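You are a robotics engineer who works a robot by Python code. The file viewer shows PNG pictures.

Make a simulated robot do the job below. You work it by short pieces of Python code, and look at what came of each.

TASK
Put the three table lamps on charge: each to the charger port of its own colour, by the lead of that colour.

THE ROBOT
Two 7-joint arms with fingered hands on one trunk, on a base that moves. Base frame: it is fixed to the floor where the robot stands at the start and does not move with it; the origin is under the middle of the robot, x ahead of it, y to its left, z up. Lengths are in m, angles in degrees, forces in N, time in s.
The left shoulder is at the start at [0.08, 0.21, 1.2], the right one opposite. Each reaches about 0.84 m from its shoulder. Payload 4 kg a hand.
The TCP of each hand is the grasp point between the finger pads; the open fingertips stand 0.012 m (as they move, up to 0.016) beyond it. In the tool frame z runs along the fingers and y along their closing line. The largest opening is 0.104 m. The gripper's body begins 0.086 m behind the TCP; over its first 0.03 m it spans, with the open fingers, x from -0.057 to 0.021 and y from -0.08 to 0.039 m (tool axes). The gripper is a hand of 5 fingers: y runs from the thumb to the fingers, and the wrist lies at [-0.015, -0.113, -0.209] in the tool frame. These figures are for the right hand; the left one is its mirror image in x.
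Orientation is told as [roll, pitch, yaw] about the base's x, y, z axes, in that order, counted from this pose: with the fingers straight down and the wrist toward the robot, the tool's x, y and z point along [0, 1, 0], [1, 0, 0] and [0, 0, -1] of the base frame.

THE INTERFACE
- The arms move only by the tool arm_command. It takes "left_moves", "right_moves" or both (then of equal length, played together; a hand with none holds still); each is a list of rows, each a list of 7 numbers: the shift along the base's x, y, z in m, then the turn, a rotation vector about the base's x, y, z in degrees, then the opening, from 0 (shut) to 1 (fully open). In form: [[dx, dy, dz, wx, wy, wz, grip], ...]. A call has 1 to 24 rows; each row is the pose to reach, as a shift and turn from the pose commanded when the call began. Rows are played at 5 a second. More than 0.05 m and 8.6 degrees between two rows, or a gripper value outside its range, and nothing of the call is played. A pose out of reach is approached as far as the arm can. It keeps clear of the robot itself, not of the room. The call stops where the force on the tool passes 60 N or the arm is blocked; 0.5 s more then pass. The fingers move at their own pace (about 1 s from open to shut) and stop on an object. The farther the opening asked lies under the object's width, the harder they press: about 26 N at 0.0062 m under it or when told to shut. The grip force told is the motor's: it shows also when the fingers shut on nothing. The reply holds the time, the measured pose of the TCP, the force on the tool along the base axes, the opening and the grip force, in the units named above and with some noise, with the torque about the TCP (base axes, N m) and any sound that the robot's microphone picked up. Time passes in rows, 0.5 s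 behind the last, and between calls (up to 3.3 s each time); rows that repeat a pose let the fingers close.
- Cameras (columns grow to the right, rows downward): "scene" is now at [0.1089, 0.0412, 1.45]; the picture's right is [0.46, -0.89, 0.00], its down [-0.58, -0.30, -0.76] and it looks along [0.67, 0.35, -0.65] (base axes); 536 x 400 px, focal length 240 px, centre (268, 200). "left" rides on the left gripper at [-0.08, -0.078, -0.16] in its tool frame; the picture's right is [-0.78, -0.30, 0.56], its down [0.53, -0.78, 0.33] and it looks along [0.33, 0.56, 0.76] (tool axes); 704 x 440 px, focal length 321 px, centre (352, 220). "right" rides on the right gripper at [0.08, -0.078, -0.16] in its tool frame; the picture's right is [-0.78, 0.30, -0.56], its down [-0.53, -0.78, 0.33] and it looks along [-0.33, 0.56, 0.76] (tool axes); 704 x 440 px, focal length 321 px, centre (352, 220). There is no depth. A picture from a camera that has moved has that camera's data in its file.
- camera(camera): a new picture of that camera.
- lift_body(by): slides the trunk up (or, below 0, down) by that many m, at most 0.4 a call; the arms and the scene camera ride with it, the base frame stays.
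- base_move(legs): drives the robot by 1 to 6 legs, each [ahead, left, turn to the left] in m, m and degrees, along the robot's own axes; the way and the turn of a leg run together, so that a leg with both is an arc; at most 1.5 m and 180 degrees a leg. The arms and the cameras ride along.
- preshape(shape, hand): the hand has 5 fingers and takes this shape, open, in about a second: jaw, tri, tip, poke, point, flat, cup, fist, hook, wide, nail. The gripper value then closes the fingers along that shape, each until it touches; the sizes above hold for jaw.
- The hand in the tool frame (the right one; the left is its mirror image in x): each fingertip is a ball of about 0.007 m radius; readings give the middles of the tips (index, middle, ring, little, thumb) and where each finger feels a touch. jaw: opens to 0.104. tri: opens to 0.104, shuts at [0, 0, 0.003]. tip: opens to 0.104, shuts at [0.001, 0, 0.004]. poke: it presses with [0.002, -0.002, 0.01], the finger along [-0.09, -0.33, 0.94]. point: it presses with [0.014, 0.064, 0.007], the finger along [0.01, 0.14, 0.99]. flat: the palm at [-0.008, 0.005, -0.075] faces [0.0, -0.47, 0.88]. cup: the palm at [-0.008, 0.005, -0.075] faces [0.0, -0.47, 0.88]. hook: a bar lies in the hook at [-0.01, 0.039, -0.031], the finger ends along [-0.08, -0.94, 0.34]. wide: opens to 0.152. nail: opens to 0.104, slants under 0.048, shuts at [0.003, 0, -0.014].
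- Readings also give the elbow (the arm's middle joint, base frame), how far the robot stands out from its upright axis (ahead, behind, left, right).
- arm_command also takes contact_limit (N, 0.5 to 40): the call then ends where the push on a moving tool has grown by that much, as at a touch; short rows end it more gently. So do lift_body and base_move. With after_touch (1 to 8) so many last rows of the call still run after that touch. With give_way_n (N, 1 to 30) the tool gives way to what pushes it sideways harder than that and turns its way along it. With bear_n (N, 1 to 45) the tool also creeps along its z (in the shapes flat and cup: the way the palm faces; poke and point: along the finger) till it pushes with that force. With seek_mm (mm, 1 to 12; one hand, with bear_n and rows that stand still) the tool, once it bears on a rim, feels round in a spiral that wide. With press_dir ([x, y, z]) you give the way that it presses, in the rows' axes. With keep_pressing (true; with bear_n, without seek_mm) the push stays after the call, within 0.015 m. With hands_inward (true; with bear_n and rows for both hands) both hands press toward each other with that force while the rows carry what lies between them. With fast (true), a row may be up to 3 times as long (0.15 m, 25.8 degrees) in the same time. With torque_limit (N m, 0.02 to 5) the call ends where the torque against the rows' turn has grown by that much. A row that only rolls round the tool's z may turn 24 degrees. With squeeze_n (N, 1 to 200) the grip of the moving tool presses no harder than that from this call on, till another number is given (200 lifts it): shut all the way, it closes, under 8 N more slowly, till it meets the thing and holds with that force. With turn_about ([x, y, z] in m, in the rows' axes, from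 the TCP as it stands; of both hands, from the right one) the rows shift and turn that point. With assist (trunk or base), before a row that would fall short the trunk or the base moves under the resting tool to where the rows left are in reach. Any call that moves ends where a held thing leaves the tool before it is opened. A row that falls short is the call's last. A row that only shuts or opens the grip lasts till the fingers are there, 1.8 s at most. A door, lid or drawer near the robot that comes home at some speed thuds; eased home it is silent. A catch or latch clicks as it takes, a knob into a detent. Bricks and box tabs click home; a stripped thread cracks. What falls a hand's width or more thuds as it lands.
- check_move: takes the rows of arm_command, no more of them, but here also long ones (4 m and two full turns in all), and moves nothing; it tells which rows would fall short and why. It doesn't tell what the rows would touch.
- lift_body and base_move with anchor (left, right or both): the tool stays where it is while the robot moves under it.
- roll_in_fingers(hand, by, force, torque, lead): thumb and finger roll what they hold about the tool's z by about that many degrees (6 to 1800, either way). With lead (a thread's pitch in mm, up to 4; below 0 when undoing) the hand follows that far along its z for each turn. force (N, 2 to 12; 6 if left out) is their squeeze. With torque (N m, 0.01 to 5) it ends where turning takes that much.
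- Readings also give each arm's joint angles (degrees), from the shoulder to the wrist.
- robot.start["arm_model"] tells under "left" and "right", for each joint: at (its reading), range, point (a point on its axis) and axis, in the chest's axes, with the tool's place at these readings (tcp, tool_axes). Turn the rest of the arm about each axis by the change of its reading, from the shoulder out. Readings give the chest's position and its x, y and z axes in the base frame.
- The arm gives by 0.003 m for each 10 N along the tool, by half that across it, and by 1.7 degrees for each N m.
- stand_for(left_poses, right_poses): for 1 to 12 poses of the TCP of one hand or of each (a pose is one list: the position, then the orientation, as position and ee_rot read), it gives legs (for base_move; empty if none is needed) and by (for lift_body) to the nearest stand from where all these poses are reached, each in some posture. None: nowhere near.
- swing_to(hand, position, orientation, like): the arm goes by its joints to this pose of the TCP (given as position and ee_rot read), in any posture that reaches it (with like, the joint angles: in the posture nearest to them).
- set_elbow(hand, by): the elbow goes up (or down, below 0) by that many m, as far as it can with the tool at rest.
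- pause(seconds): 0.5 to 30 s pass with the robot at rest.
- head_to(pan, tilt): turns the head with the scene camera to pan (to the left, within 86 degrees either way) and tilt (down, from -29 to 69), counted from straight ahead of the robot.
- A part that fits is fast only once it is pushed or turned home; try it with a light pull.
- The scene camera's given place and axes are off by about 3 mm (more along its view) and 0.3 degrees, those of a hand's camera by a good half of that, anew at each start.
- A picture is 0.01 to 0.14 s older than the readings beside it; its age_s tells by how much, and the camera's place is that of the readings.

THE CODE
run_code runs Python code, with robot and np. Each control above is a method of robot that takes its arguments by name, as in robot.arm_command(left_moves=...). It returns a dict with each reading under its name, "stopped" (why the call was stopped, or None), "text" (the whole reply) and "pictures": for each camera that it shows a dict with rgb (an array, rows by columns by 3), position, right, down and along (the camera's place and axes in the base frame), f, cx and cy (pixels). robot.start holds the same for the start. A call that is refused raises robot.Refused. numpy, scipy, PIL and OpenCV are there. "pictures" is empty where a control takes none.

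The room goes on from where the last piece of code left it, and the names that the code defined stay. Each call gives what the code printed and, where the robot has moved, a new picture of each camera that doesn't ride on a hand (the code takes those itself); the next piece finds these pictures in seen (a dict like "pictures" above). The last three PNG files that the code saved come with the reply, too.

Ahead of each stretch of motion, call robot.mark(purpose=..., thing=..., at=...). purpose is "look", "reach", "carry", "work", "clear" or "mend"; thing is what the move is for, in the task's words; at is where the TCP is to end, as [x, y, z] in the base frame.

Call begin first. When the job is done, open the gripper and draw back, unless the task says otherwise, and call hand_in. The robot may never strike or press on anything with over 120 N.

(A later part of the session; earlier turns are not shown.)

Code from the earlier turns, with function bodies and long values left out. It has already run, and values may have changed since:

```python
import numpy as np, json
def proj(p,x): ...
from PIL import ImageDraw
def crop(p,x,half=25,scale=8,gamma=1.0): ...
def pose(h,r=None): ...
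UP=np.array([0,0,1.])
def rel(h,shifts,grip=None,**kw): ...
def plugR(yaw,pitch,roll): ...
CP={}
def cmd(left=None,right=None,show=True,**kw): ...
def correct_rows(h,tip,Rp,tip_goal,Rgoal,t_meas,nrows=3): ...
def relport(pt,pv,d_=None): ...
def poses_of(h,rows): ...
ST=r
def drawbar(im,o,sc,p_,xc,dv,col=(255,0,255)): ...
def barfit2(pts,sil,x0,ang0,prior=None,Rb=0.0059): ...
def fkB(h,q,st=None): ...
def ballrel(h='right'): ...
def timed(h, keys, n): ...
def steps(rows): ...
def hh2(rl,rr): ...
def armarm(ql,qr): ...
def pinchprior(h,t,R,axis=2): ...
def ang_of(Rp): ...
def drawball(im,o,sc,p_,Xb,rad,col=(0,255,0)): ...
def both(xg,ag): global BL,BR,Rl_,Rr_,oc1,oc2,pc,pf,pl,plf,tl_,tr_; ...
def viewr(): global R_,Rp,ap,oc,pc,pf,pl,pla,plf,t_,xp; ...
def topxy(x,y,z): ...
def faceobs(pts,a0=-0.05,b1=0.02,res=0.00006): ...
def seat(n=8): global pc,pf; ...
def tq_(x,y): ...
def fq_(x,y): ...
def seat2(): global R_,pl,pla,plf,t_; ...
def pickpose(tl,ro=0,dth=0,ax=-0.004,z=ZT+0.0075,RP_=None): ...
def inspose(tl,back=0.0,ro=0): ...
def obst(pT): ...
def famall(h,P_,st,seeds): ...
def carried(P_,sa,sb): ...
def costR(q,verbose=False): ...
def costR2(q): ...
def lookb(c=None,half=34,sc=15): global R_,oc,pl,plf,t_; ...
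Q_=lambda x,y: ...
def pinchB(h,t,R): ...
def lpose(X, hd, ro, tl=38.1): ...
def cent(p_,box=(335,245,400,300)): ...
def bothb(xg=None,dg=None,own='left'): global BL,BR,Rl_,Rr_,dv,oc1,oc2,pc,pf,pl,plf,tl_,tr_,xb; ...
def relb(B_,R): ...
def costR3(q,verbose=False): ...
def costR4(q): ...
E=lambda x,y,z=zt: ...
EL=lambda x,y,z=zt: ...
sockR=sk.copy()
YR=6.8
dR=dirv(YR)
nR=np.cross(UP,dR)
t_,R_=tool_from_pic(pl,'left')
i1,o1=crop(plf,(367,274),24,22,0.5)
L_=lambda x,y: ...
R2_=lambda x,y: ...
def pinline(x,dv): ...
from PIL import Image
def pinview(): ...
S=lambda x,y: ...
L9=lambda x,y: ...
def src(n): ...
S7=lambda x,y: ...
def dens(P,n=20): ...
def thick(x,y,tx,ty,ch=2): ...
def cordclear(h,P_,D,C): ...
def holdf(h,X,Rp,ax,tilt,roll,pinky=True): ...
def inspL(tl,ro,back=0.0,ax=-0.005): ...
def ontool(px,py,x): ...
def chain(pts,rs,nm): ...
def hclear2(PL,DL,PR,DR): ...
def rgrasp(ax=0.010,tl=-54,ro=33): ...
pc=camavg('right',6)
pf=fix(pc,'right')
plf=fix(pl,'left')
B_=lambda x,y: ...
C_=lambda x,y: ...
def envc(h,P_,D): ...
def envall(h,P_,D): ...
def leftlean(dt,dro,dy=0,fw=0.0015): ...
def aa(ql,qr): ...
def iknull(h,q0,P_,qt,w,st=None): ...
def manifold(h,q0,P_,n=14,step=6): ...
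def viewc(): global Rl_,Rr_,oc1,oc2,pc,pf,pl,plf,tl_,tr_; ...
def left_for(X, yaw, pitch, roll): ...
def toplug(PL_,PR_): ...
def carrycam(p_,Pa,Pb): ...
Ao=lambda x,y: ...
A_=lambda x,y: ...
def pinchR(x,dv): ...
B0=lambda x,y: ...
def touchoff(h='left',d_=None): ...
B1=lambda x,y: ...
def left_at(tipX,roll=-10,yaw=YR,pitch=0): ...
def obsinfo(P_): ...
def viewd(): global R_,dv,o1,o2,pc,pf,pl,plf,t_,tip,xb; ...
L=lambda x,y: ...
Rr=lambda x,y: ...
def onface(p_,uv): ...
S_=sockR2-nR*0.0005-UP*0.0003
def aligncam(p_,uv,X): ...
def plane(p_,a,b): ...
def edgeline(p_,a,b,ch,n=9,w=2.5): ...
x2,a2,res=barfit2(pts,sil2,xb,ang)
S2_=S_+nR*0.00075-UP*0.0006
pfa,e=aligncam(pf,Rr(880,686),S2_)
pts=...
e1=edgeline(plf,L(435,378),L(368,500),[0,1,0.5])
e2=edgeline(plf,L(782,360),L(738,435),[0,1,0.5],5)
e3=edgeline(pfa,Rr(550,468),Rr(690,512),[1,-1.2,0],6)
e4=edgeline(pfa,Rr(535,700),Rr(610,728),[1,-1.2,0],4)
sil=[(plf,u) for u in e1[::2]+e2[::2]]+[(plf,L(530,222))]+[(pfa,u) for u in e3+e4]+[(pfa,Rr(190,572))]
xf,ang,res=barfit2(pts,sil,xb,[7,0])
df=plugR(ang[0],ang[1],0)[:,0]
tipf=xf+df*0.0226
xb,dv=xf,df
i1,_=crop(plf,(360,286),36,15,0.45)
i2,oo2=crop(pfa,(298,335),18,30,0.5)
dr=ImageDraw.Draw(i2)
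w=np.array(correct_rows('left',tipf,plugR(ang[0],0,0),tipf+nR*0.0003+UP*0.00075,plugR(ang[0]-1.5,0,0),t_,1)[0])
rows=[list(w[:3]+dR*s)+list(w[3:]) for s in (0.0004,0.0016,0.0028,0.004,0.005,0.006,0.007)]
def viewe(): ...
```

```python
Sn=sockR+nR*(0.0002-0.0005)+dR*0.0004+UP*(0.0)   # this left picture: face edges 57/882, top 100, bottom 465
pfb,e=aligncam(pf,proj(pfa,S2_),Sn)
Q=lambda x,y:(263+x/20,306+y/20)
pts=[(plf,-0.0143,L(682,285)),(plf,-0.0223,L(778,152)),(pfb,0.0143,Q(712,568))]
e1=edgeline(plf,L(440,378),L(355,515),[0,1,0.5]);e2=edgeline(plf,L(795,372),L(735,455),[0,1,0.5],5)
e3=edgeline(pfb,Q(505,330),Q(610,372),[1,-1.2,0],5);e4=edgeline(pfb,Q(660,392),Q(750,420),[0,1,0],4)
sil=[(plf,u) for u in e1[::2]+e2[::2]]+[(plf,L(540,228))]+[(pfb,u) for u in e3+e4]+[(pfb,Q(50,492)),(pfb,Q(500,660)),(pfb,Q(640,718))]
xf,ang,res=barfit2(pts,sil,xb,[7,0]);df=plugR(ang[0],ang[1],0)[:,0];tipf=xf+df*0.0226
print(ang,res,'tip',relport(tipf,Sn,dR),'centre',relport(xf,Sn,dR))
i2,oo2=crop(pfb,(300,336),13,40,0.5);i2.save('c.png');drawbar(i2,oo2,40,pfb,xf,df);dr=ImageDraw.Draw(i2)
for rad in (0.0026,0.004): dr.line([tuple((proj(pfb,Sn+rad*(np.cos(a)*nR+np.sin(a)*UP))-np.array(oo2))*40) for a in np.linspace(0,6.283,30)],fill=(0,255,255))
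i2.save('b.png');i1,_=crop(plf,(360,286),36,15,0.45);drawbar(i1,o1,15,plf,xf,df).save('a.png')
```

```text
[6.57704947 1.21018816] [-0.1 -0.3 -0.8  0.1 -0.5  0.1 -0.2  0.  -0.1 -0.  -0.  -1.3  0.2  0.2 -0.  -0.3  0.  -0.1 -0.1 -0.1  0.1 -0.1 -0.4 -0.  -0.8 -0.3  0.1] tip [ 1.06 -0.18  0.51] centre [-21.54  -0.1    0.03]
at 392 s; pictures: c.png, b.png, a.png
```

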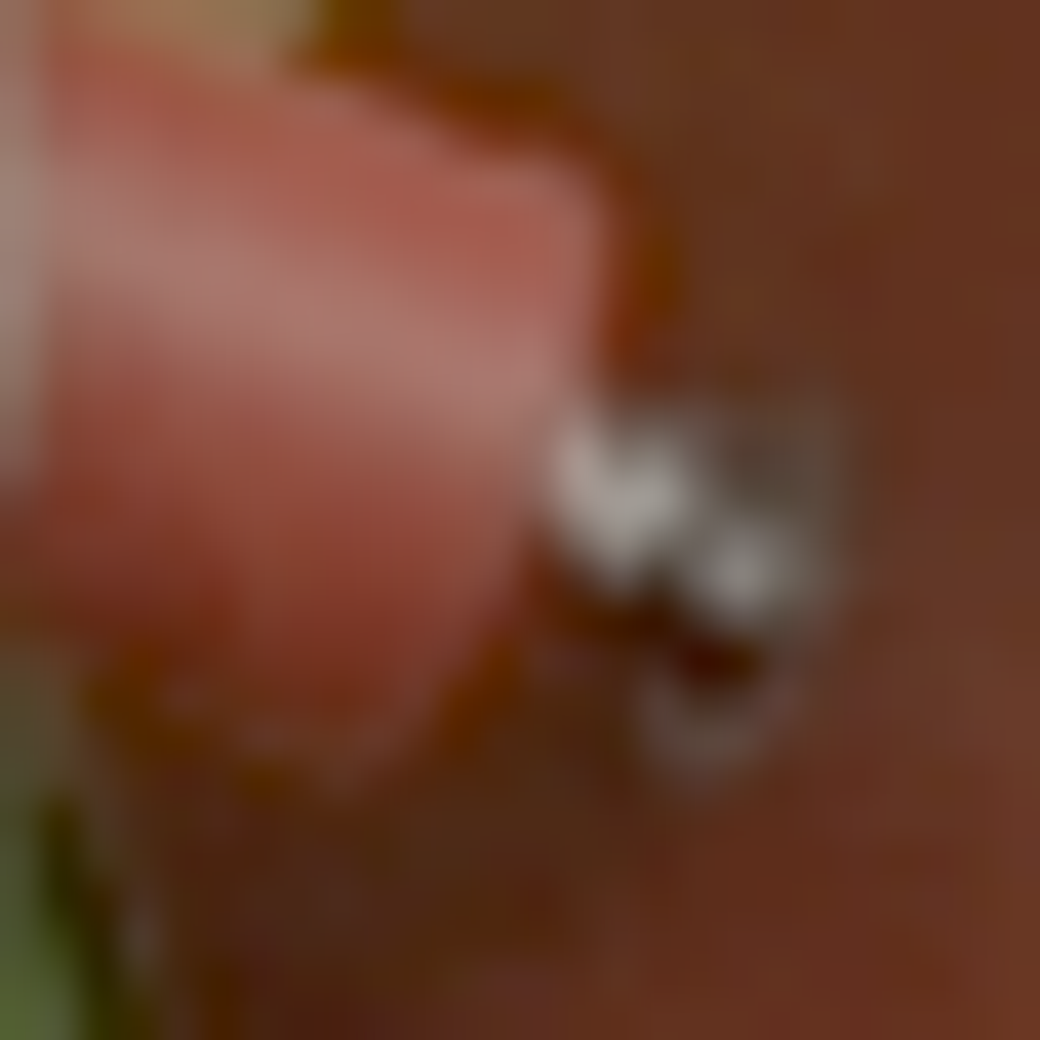

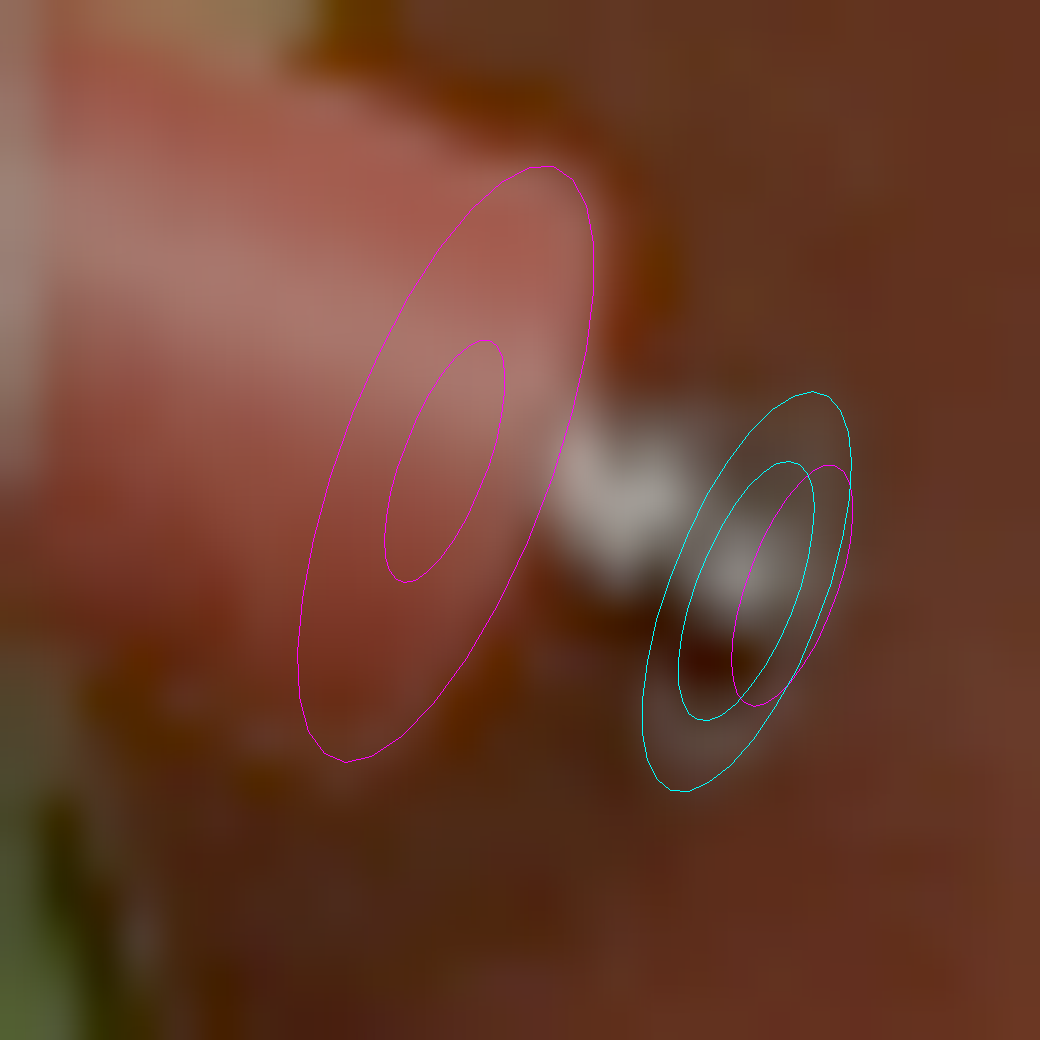

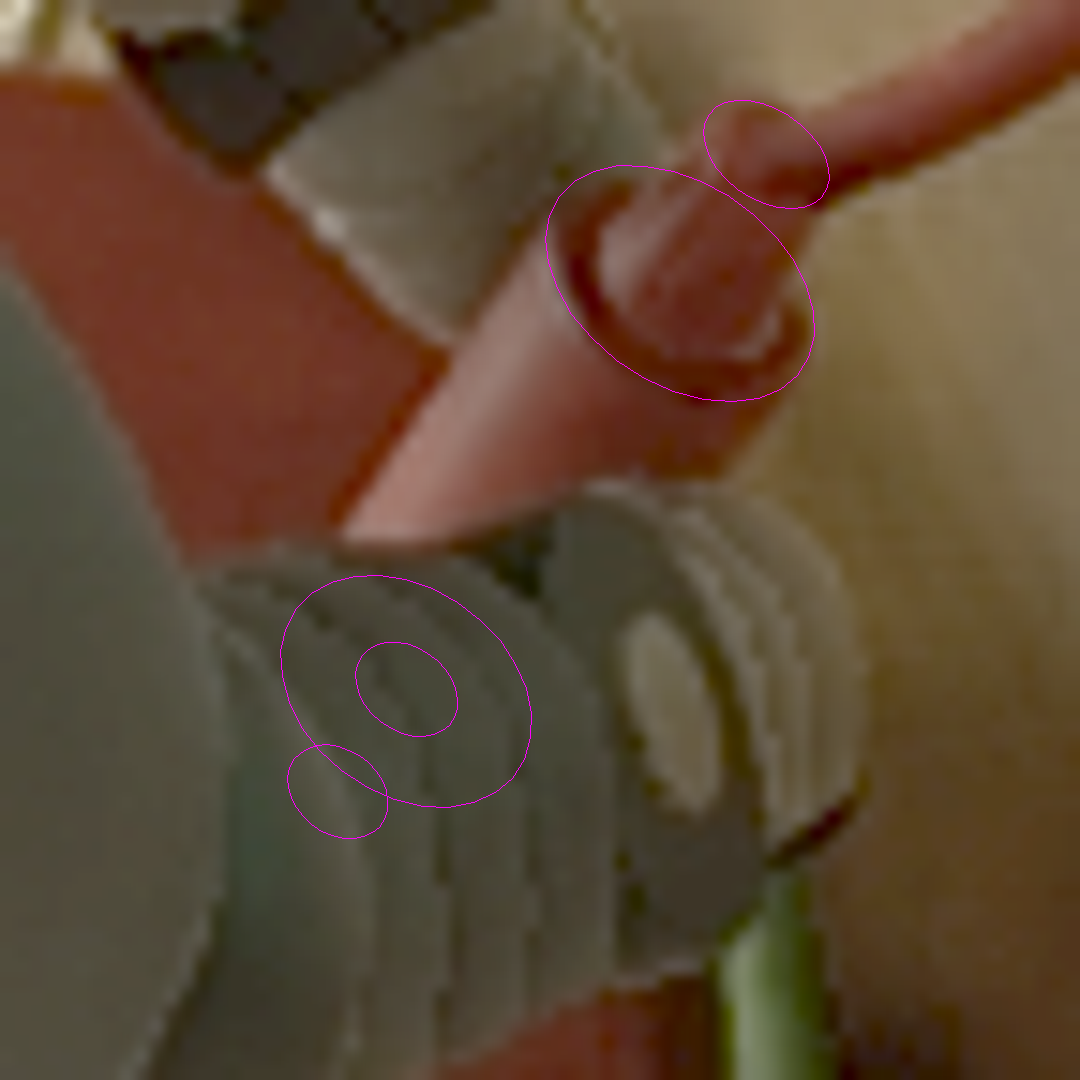

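```python
inB=(R_.T@(xf-t_),R_.T@df)
r=rel('left',[-UP*0.0003+dR*s for s in (0.001,0.002,0.003,0.004,0.005)],contact_limit=3.5,squeeze_n=6.5)
viewe()
```

```text
t 393.1 stopped: stopped in row 5 (left hand): the force on the tool changed by as much as was asked; the commanded pose now lies on the row's line, as far along as the tool got {}
  left [0.5596, 0.4156, 0.8476] [30.6, -8.4, -89.8] F [-1.9, 0.2, 0.5] T [0.03, -0.02, 0.01] w 0.0042 gf 6.4
     q [-16.7, -5.2, 43.4, 96.7, 57.3, -91.1, -125.9] elbowT [-0.314  0.593  0.98 ] tips [-0.0007, 0.0097, 0.0038] [0.0002, -0.0114, 0.0037]
   >> left_touch: [[-0.0016, 0.0051, 0.0033], -, -, -, [0.0001, -0.007, 0.0043]]
   >> left joints allow a turn about the tool's z of: [70.0, -100.0]
   >> stopped in row 5 (left hand): the force on the tool changed by as much as was asked; the commanded pose now lies on the row's line, as far along as the tool got
pred [ 4.36  0.86 -1.43] 6.7 1.2
(324, 250) (247, 293)
(263, 306)
at 393 s; pictures: scene, a.png, c.png, b.png
```

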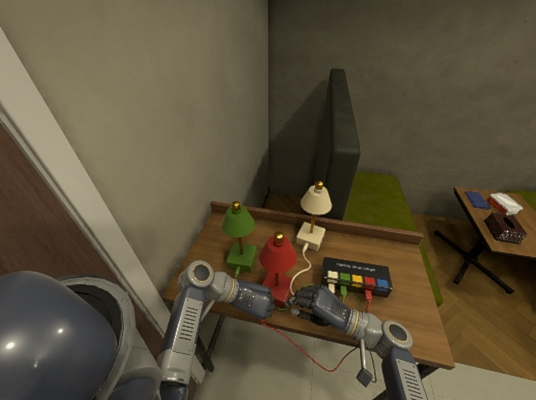

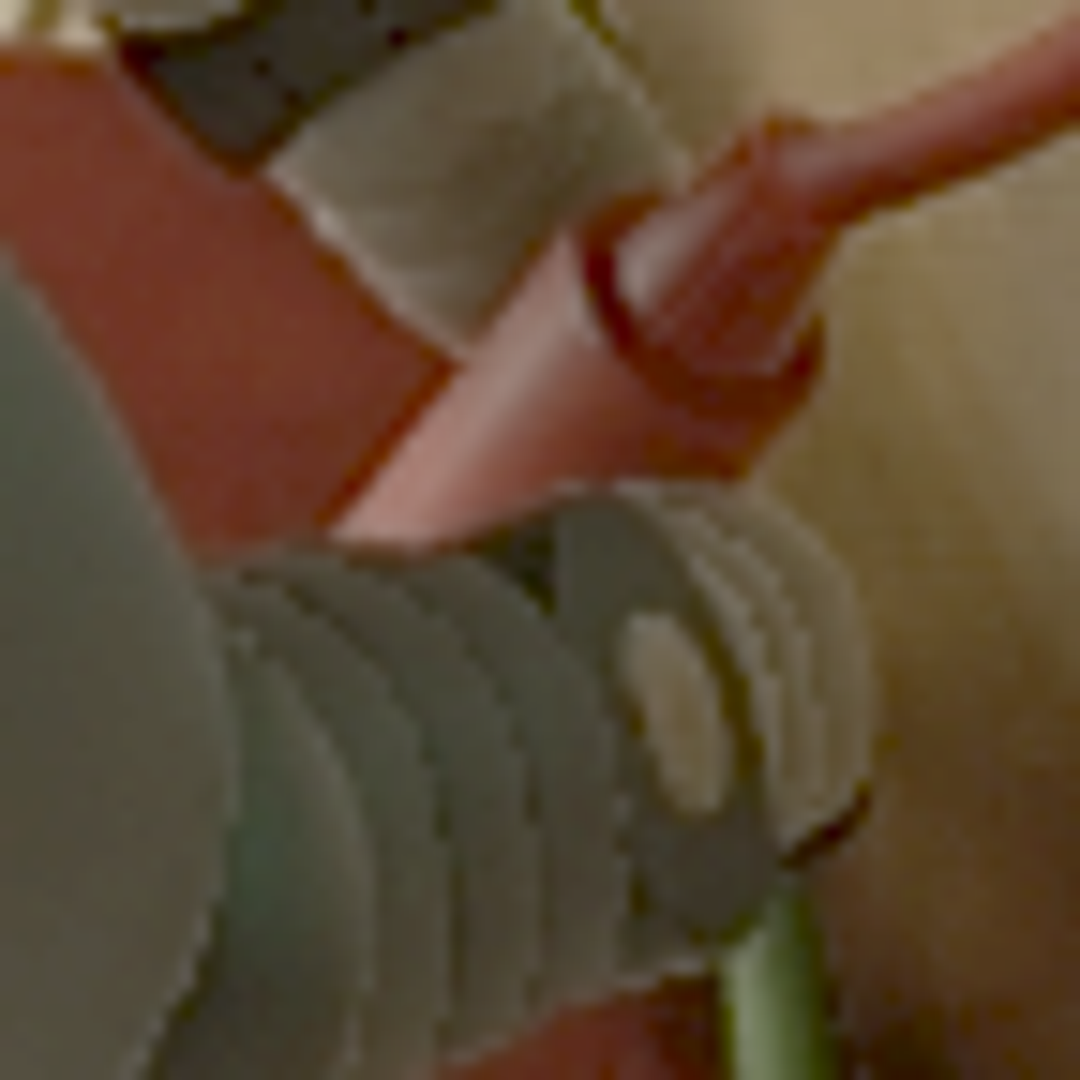

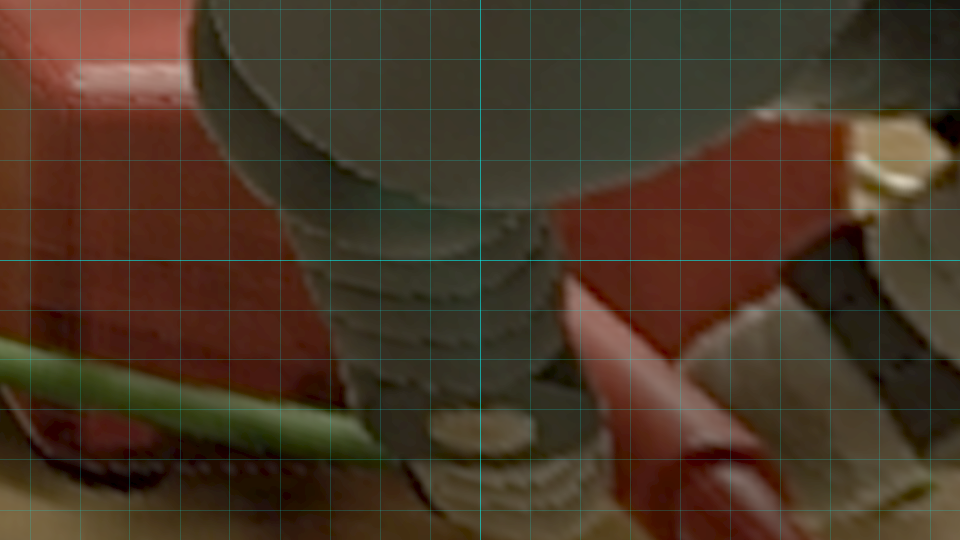

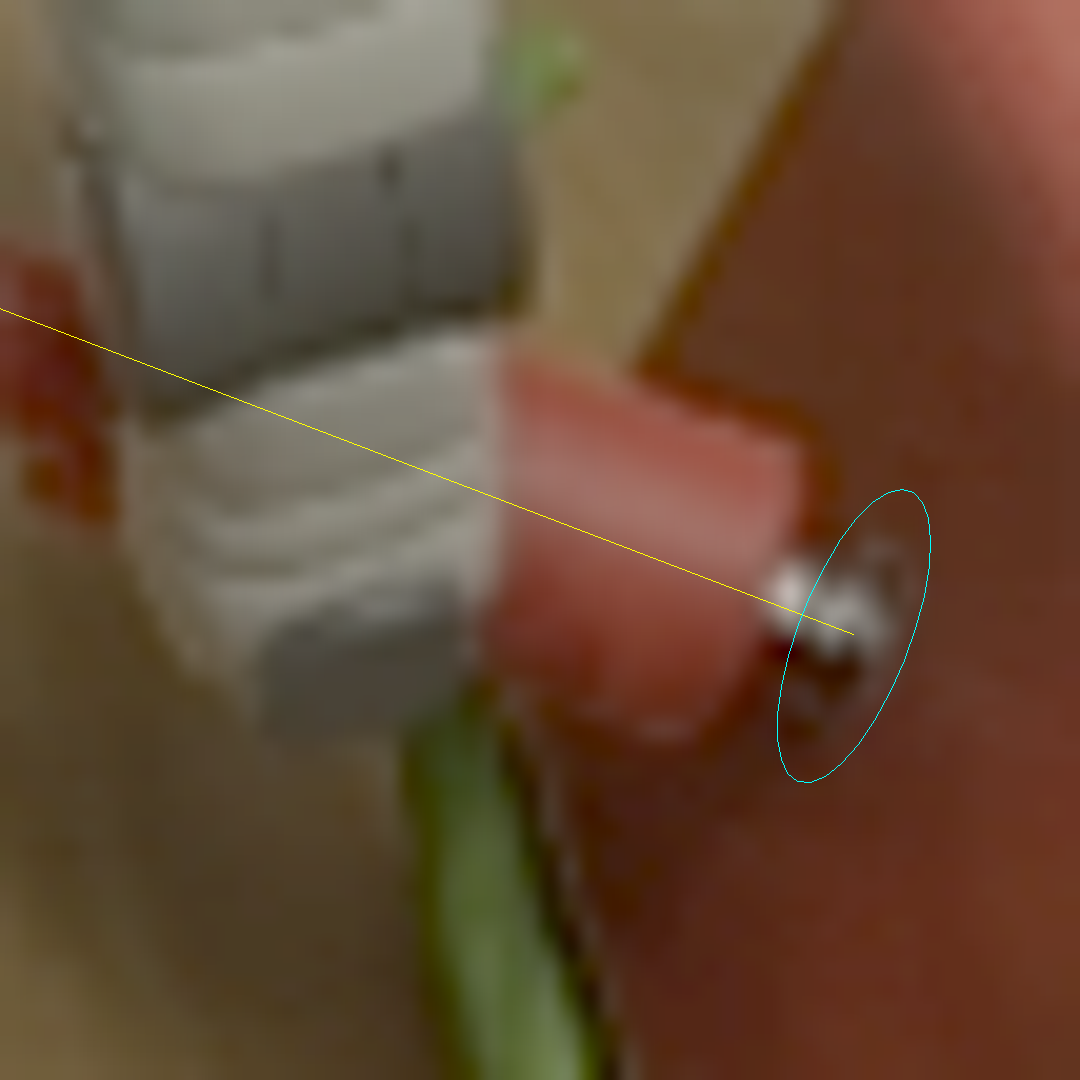

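```python
uvS=proj(pfa,S2_)
Sn=sockR+nR*(0.00265)+dR*0.0004-UP*0.0003
pfb,e=aligncam(pf,uvS,Sn)
pts=[(plf,-0.0143,L(700,297)),(plf,-0.0223,L(808,172)),(pfb,0.0143,Q(732,590))]
e1=edgeline(plf,L(455,380),L(345,520),[0,1,0.5]);e2=edgeline(plf,L(808,385),L(755,458),[0,1,0.5],5)
e3=edgeline(pfb,Q(525,345),Q(615,382),[1,-1.2,0],5);e4=edgeline(pfb,Q(670,402),Q(770,438),[0,1,0],4)
sil=[(plf,u) for u in e1[::2]+e2[::2]]+[(plf,L(560,238))]+[(pfb,u) for u in e3+e4]+[(pfb,Q(70,522)),(pfb,Q(510,680)),(pfb,Q(650,738))]
xf,ang,res=barfit2(pts,sil,xb,[7,0]);df=plugR(ang[0],ang[1],0)[:,0];tipf=xf+df*0.0226
print(ang,res,'tip',relport(tipf,Sn,dR),'centre',relport(xf,Sn,dR),e*1e3)
xb,dv=xf,df;ballrel('left')
i2,oo2=crop(pfb,(285,330),30,18,0.5);drawbar(i2,oo2,18,pfb,xf,df).save('b.png');i1,_=crop(plf,(360,286),36,15,0.45);drawbar(i1,o1,15,plf,xf,df).save('a.png')
print(t_,pose('left')[0],CP['left'][0],fkB('left',ST['left_joint angles'])[0],ST['chest position'])
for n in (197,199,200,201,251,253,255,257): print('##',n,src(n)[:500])
```

```text
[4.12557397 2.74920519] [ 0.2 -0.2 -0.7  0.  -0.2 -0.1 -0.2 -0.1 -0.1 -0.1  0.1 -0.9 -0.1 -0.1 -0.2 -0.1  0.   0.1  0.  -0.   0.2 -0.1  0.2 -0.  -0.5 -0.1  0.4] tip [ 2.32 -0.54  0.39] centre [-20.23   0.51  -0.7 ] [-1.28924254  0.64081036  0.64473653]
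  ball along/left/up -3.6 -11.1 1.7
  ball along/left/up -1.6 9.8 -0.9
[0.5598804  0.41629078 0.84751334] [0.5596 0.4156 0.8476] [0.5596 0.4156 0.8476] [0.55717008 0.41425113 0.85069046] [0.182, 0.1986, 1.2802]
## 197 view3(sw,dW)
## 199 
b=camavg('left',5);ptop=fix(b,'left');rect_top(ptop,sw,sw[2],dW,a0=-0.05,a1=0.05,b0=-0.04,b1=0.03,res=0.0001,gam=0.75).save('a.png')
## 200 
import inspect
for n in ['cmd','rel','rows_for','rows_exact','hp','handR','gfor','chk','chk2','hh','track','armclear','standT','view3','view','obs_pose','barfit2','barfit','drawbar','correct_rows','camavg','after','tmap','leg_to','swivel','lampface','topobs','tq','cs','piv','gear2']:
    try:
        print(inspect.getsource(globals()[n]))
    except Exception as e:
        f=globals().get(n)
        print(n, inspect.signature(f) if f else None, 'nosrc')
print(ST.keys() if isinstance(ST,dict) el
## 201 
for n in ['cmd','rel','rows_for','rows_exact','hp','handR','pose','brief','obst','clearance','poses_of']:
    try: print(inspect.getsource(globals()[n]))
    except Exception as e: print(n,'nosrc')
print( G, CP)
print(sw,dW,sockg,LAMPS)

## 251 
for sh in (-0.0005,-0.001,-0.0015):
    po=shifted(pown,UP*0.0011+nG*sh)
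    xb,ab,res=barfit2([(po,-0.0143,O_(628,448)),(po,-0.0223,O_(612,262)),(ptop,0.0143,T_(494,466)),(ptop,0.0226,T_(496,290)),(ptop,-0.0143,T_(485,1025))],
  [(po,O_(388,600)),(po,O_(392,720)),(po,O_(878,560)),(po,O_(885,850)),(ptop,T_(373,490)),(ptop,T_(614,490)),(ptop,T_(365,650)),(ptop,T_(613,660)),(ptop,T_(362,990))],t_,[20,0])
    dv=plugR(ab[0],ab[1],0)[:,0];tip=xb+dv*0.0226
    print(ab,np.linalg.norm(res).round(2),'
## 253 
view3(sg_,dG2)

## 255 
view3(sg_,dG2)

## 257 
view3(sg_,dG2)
at 393 s; pictures: b.png, a.png
```

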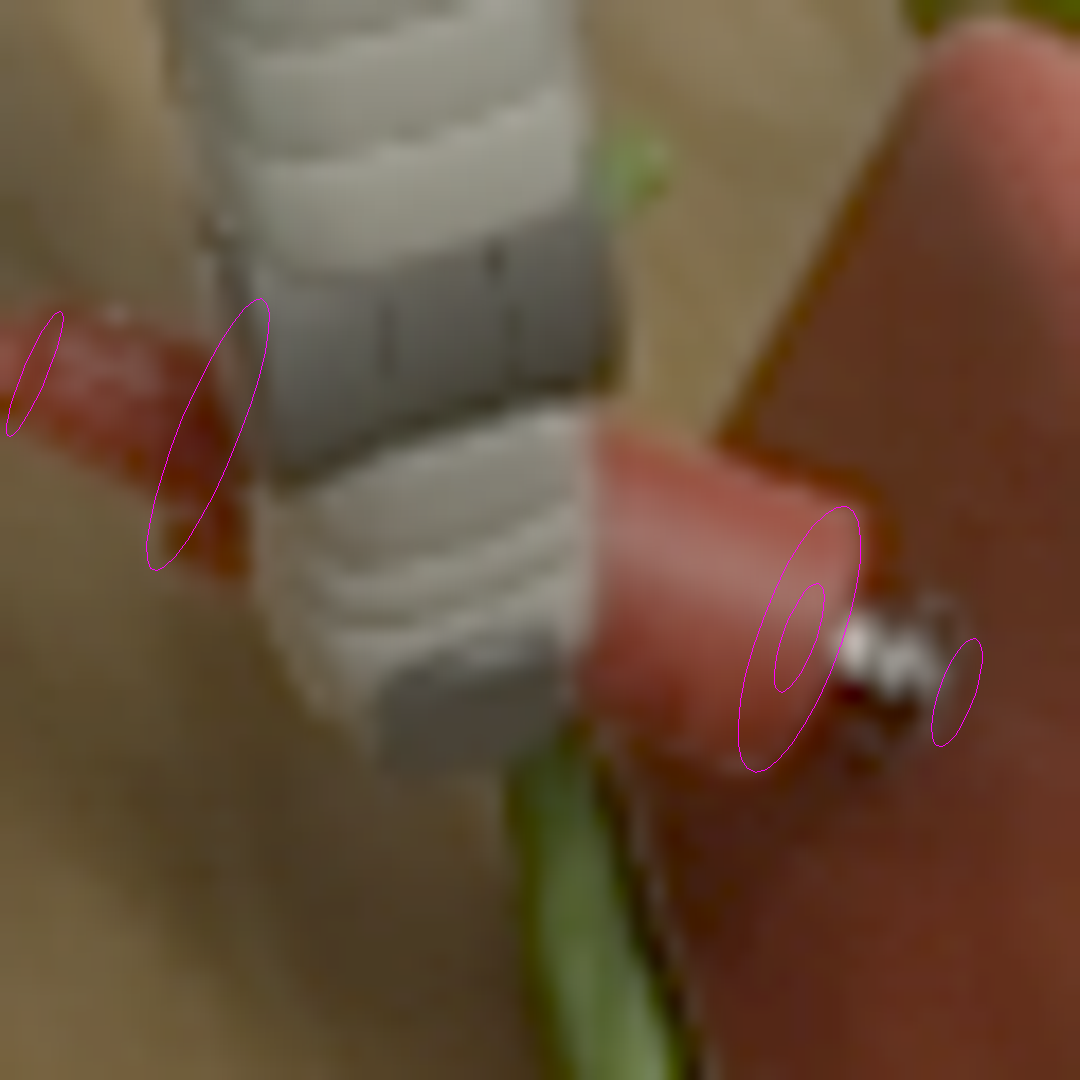

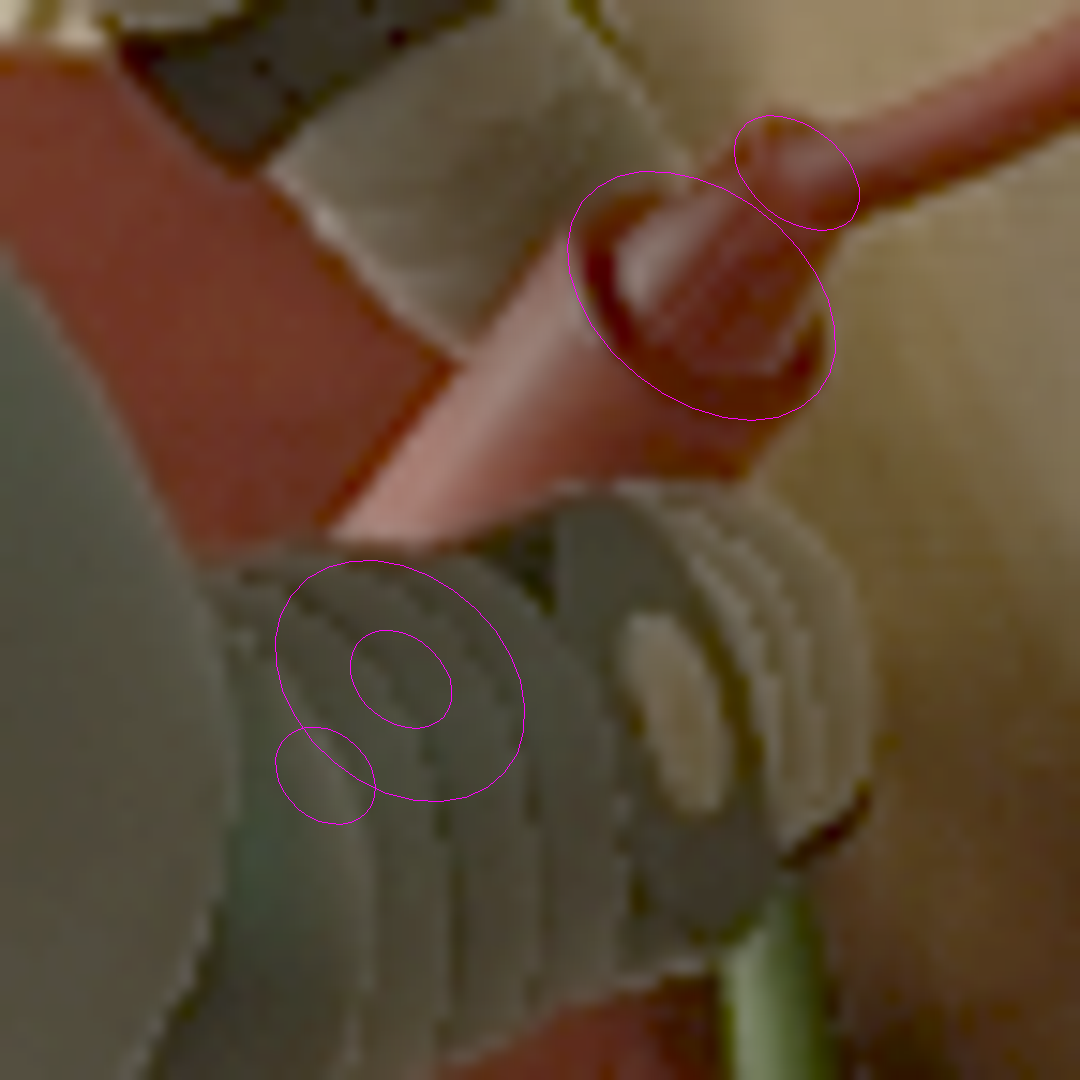

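```python
sh=[dR*s+UP*u_-nR*l_ for s,u_,l_ in ((0.0006,0.0007,0.0004),(0.0022,0.0012,0.0005),(0.005,0.0018,0.0005),(0.0085,0.0023,0.0005),(0.012,0.0025,0.0005))]
print(envall('left',(CP['left'][0]+sh[-1],CP['left'][1]),0.023))
r=rel('left',sh,contact_limit=12,squeeze_n=15)
print([l for l in r['text'].split('\n') if 'sound' in l.lower() or 'snap' in l.lower() or 'click' in l.lower()])
viewe()
```

```text
{'red stem': (28.4, 'L1.00'), 'red base': (2.8, 'ttip'), 'table': (16.5, 'ttip')}
t 394.5 stopped: None {'heard': 'snap'}
  left [0.5676, 0.4163, 0.8512] [30.1, -8.4, -89.9] F [-9.1, -0.4, 0.4] T [0.01, 0.04, -0.03] w 0.0036 gf 15.2
     q [-16.4, -2.3, 43.9, 95.3, 55.2, -92.8, -125.7] elbowT [-0.303  0.583  0.983] tips [-0.003, 0.0102, 0.0048] [-0.0033, -0.0104, 0.003]
   >> left_touch: [[-0.0029, 0.0055, 0.0039], -, -, -, [-0.0018, -0.0062, 0.0039]]
   >> left joints allow a turn about the tool's z of: [70.0, -100.0]
   >> heard: snap
['heard: snap']
pred [11.76  0.47  0.27] 6.4 0.6
(324, 250) (248, 293)
(263, 306)
at 395 s; pictures: scene, a.png, c.png, b.png
```

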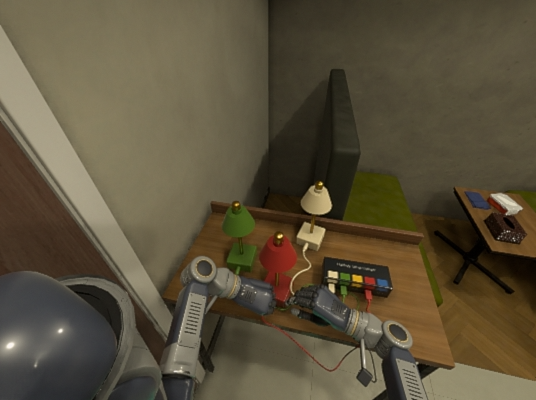

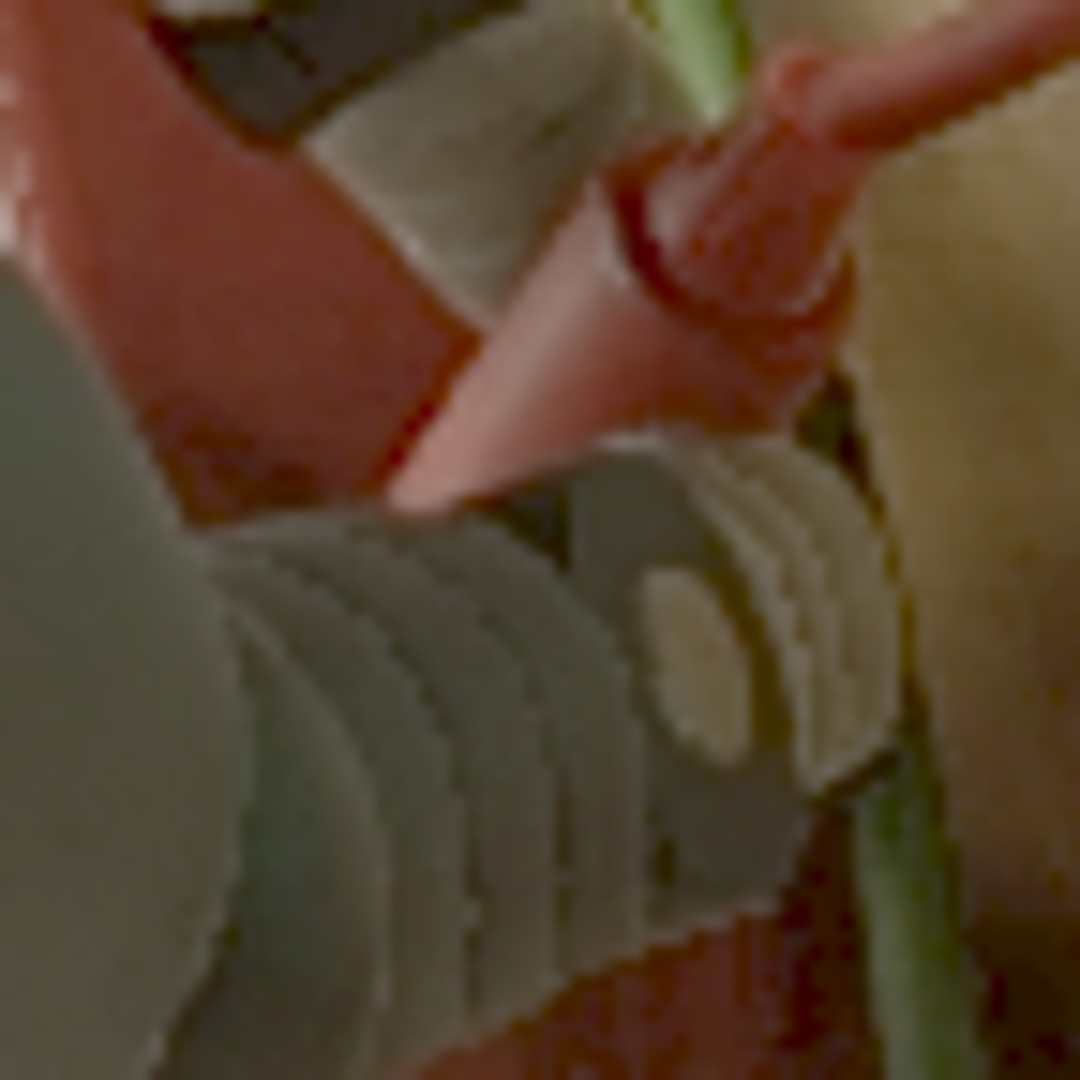

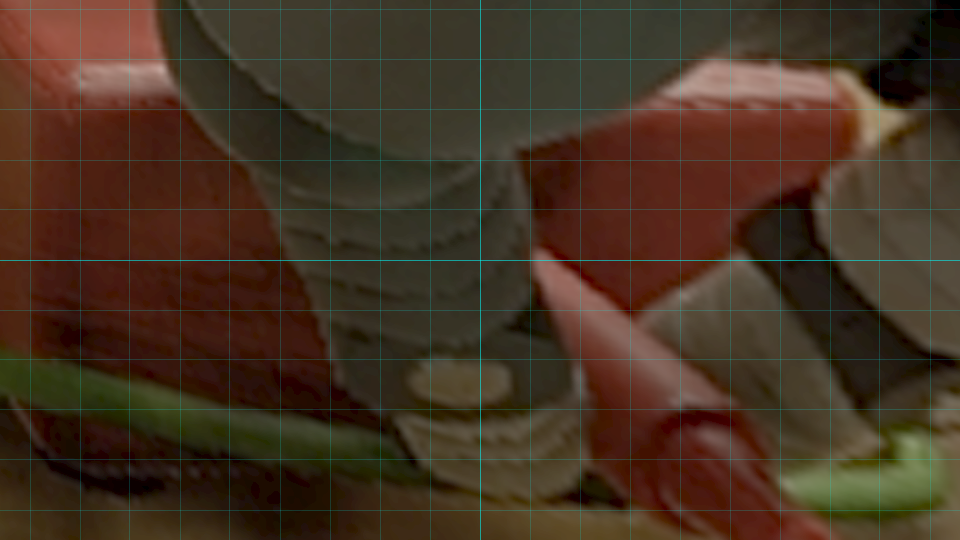

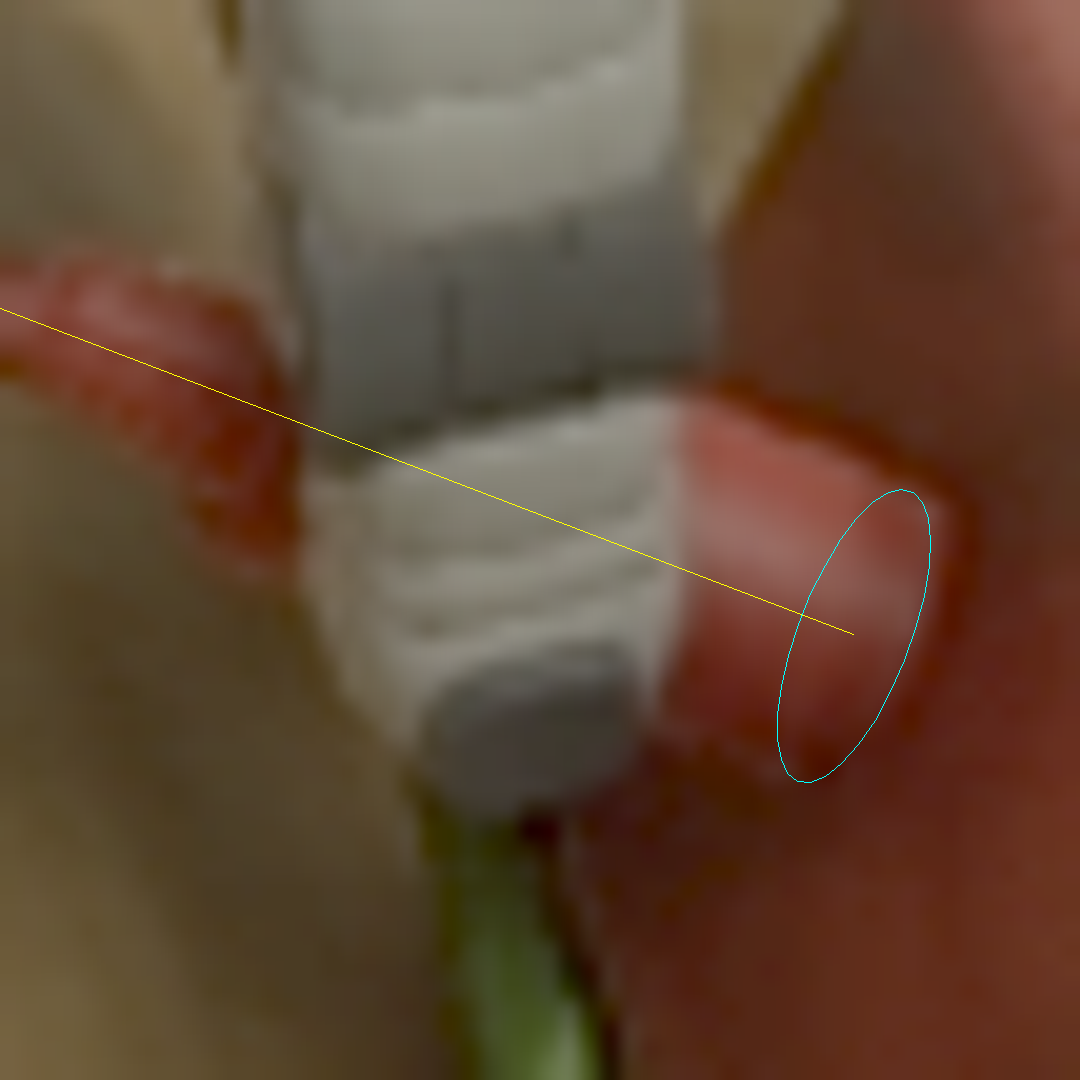

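```python
robot.mark(purpose='work',thing="red lead's round plug in the red lamp (light pull)",at=list(map(float,CP['left'][0]-dR*0.008)))
r=rel('left',[-dR*s-UP*s*0.24 for s in (0.002,0.0042,0.006,0.006,0.006)],squeeze_n=9)
print([l for l in r['text'].split('\n') if 'force' in l.lower()])
viewe()
```

```text
t 395.6 stopped: None {}
  left [0.5668, 0.4157, 0.8503] [30.5, -8.4, -89.6] F [-0.1, -0.3, 0.9] T [-0.03, 0.02, 0.0] w 0.0046 gf 9.4
     q [-16.5, -3.6, 43.5, 96.1, 56.2, -91.8, -125.7] elbowT [-0.308  0.588  0.982] tips [-0.0025, 0.0102, 0.0042] [-0.0007, -0.0108, 0.0034]
   >> left_mean force: [-1.2, -0.06, -0.04]
   >> left_touch: [[-0.0021, 0.0062, 0.0029], -, -, -, [-0.0015, -0.0063, 0.0028]]
   >> right_mean force: [-0.05, -0.06, 0.14]
   >> left joints allow a turn about the tool's z of: [70.0, -100.0]
['left_force: [-0.1, -0.3, 0.9]', 'left_mean force: [-1.2, -0.06, -0.04]', 'left_grip_force: 9.4', 'right_force: [-0.8, -0.1, -0.2]', 'right_mean force: [-0.05, -0.06, 0.14]', 'right_grip_force: 0.2']
pred [11.27  0.03  0.69] 6.7 1.1
(324, 250) (247, 292)
(263, 306)
at 396 s; pictures: scene, a.png, c.png, b.png
```

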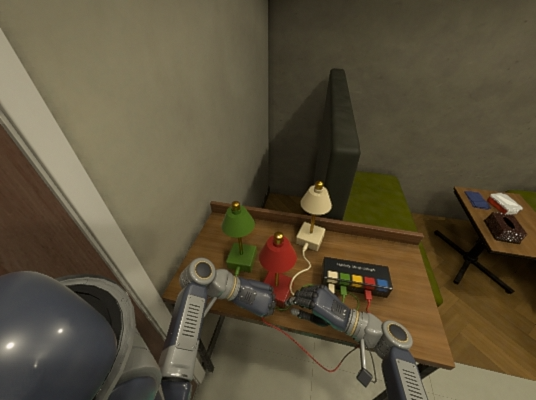

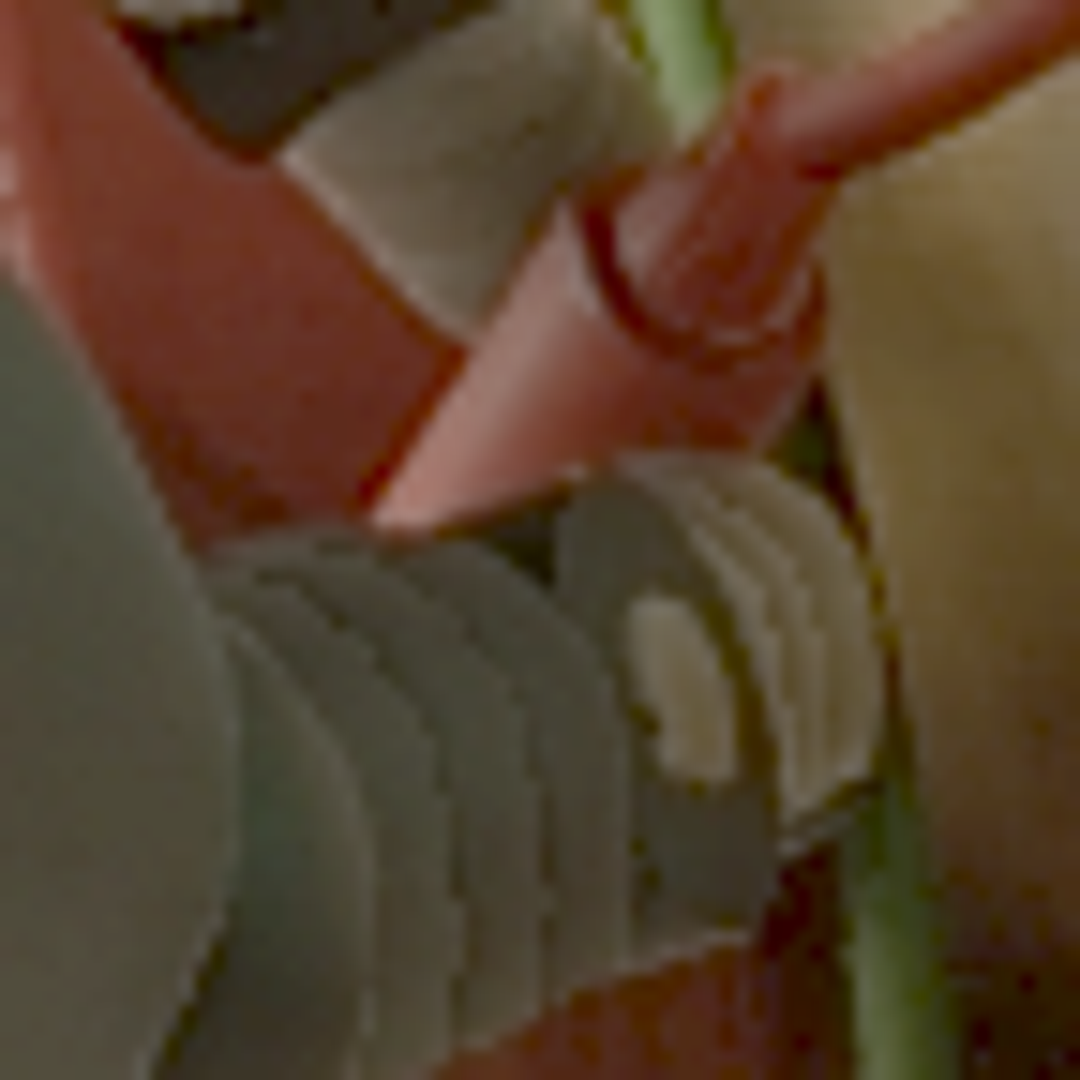

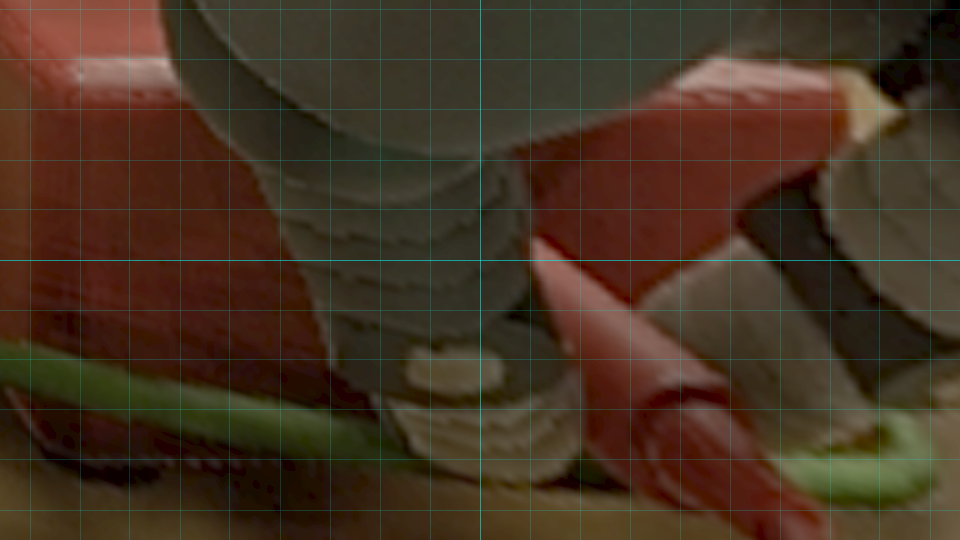

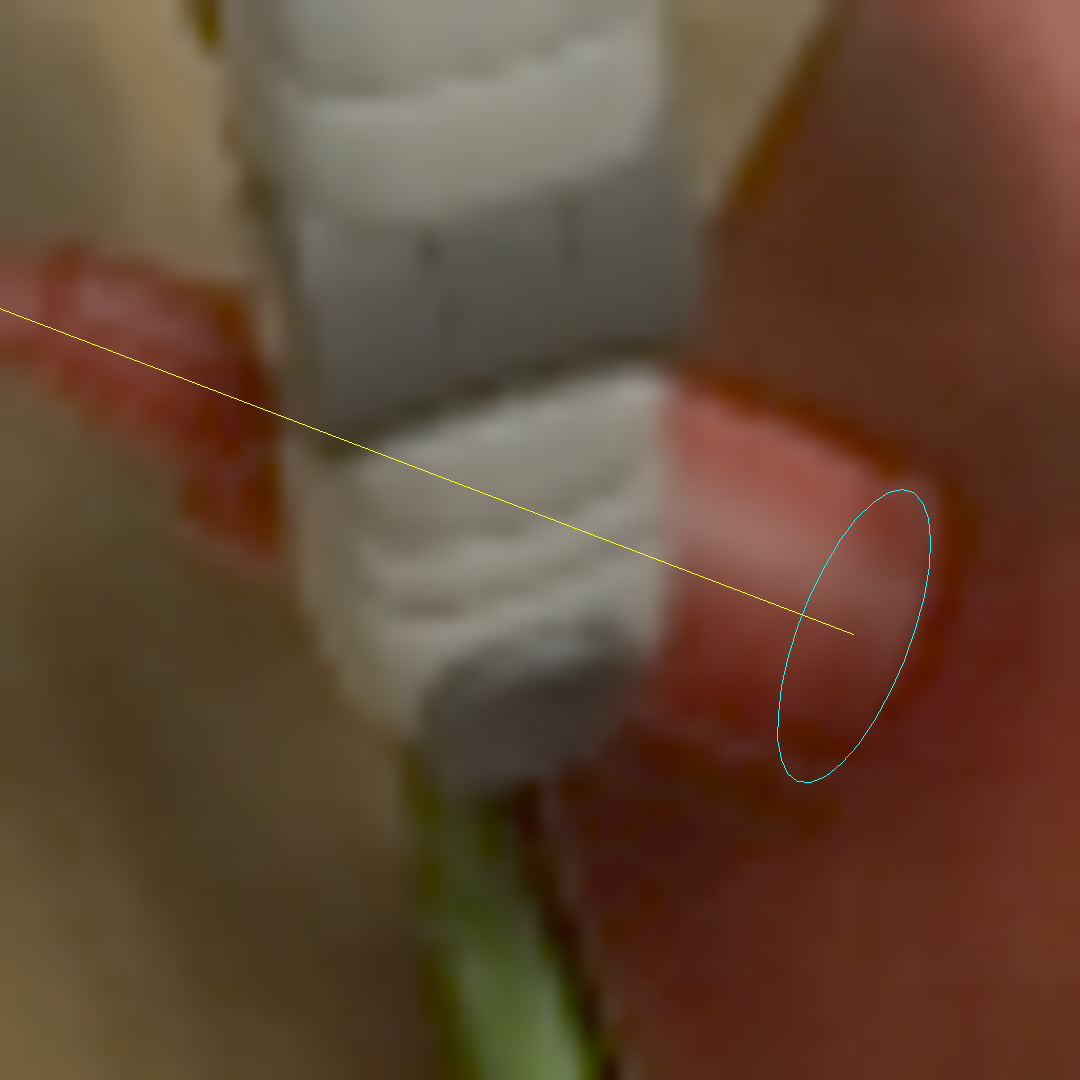

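```python
pbefore=pc
r=rel('left',[-dR*s-UP*s*0.24 for s in (0.0016,0.0032,0.0032,0.0032)],squeeze_n=6)
viewe()
a,_=crop(pbefore,(296,333),22,12,0.5);b,_=crop(pc,(296,333),22,12,0.5);im=Image.new('RGB',(a.width*2,a.height));im.paste(a,(0,0));im.paste(b,(a.width,0));im.save('c.png')
```

```text
t 397.0 stopped: None {}
  left [0.5649, 0.4158, 0.8513] [30.7, -8.4, -89.6] F [3.8, 1.4, 0.3] T [-0.04, 0.0, 0.04] w 0.004 gf 6.5
     q [-16.5, -4.3, 43.3, 96.5, 56.8, -91.2, -125.8] elbowT [-0.311  0.593  0.982] tips [-0.0009, 0.0104, 0.0053] [0.0006, -0.0121, 0.0032]
   >> left_mean force: [3.62, 0.94, 0.03]
   >> left_touch: [[-0.0025, 0.0069, 0.0044], -, -, -, [0.0002, -0.0061, 0.0036]]
   >> right_mean force: [-0.22, 0.0, 0.43]
   >> left joints allow a turn about the tool's z of: [70.0, -100.0]
pred [10.14 -0.85 -0.01] 6.8 1.5
(324, 250) (247, 292)
(263, 306)
at 397 s; pictures: scene, a.png, b.png, c.png
```

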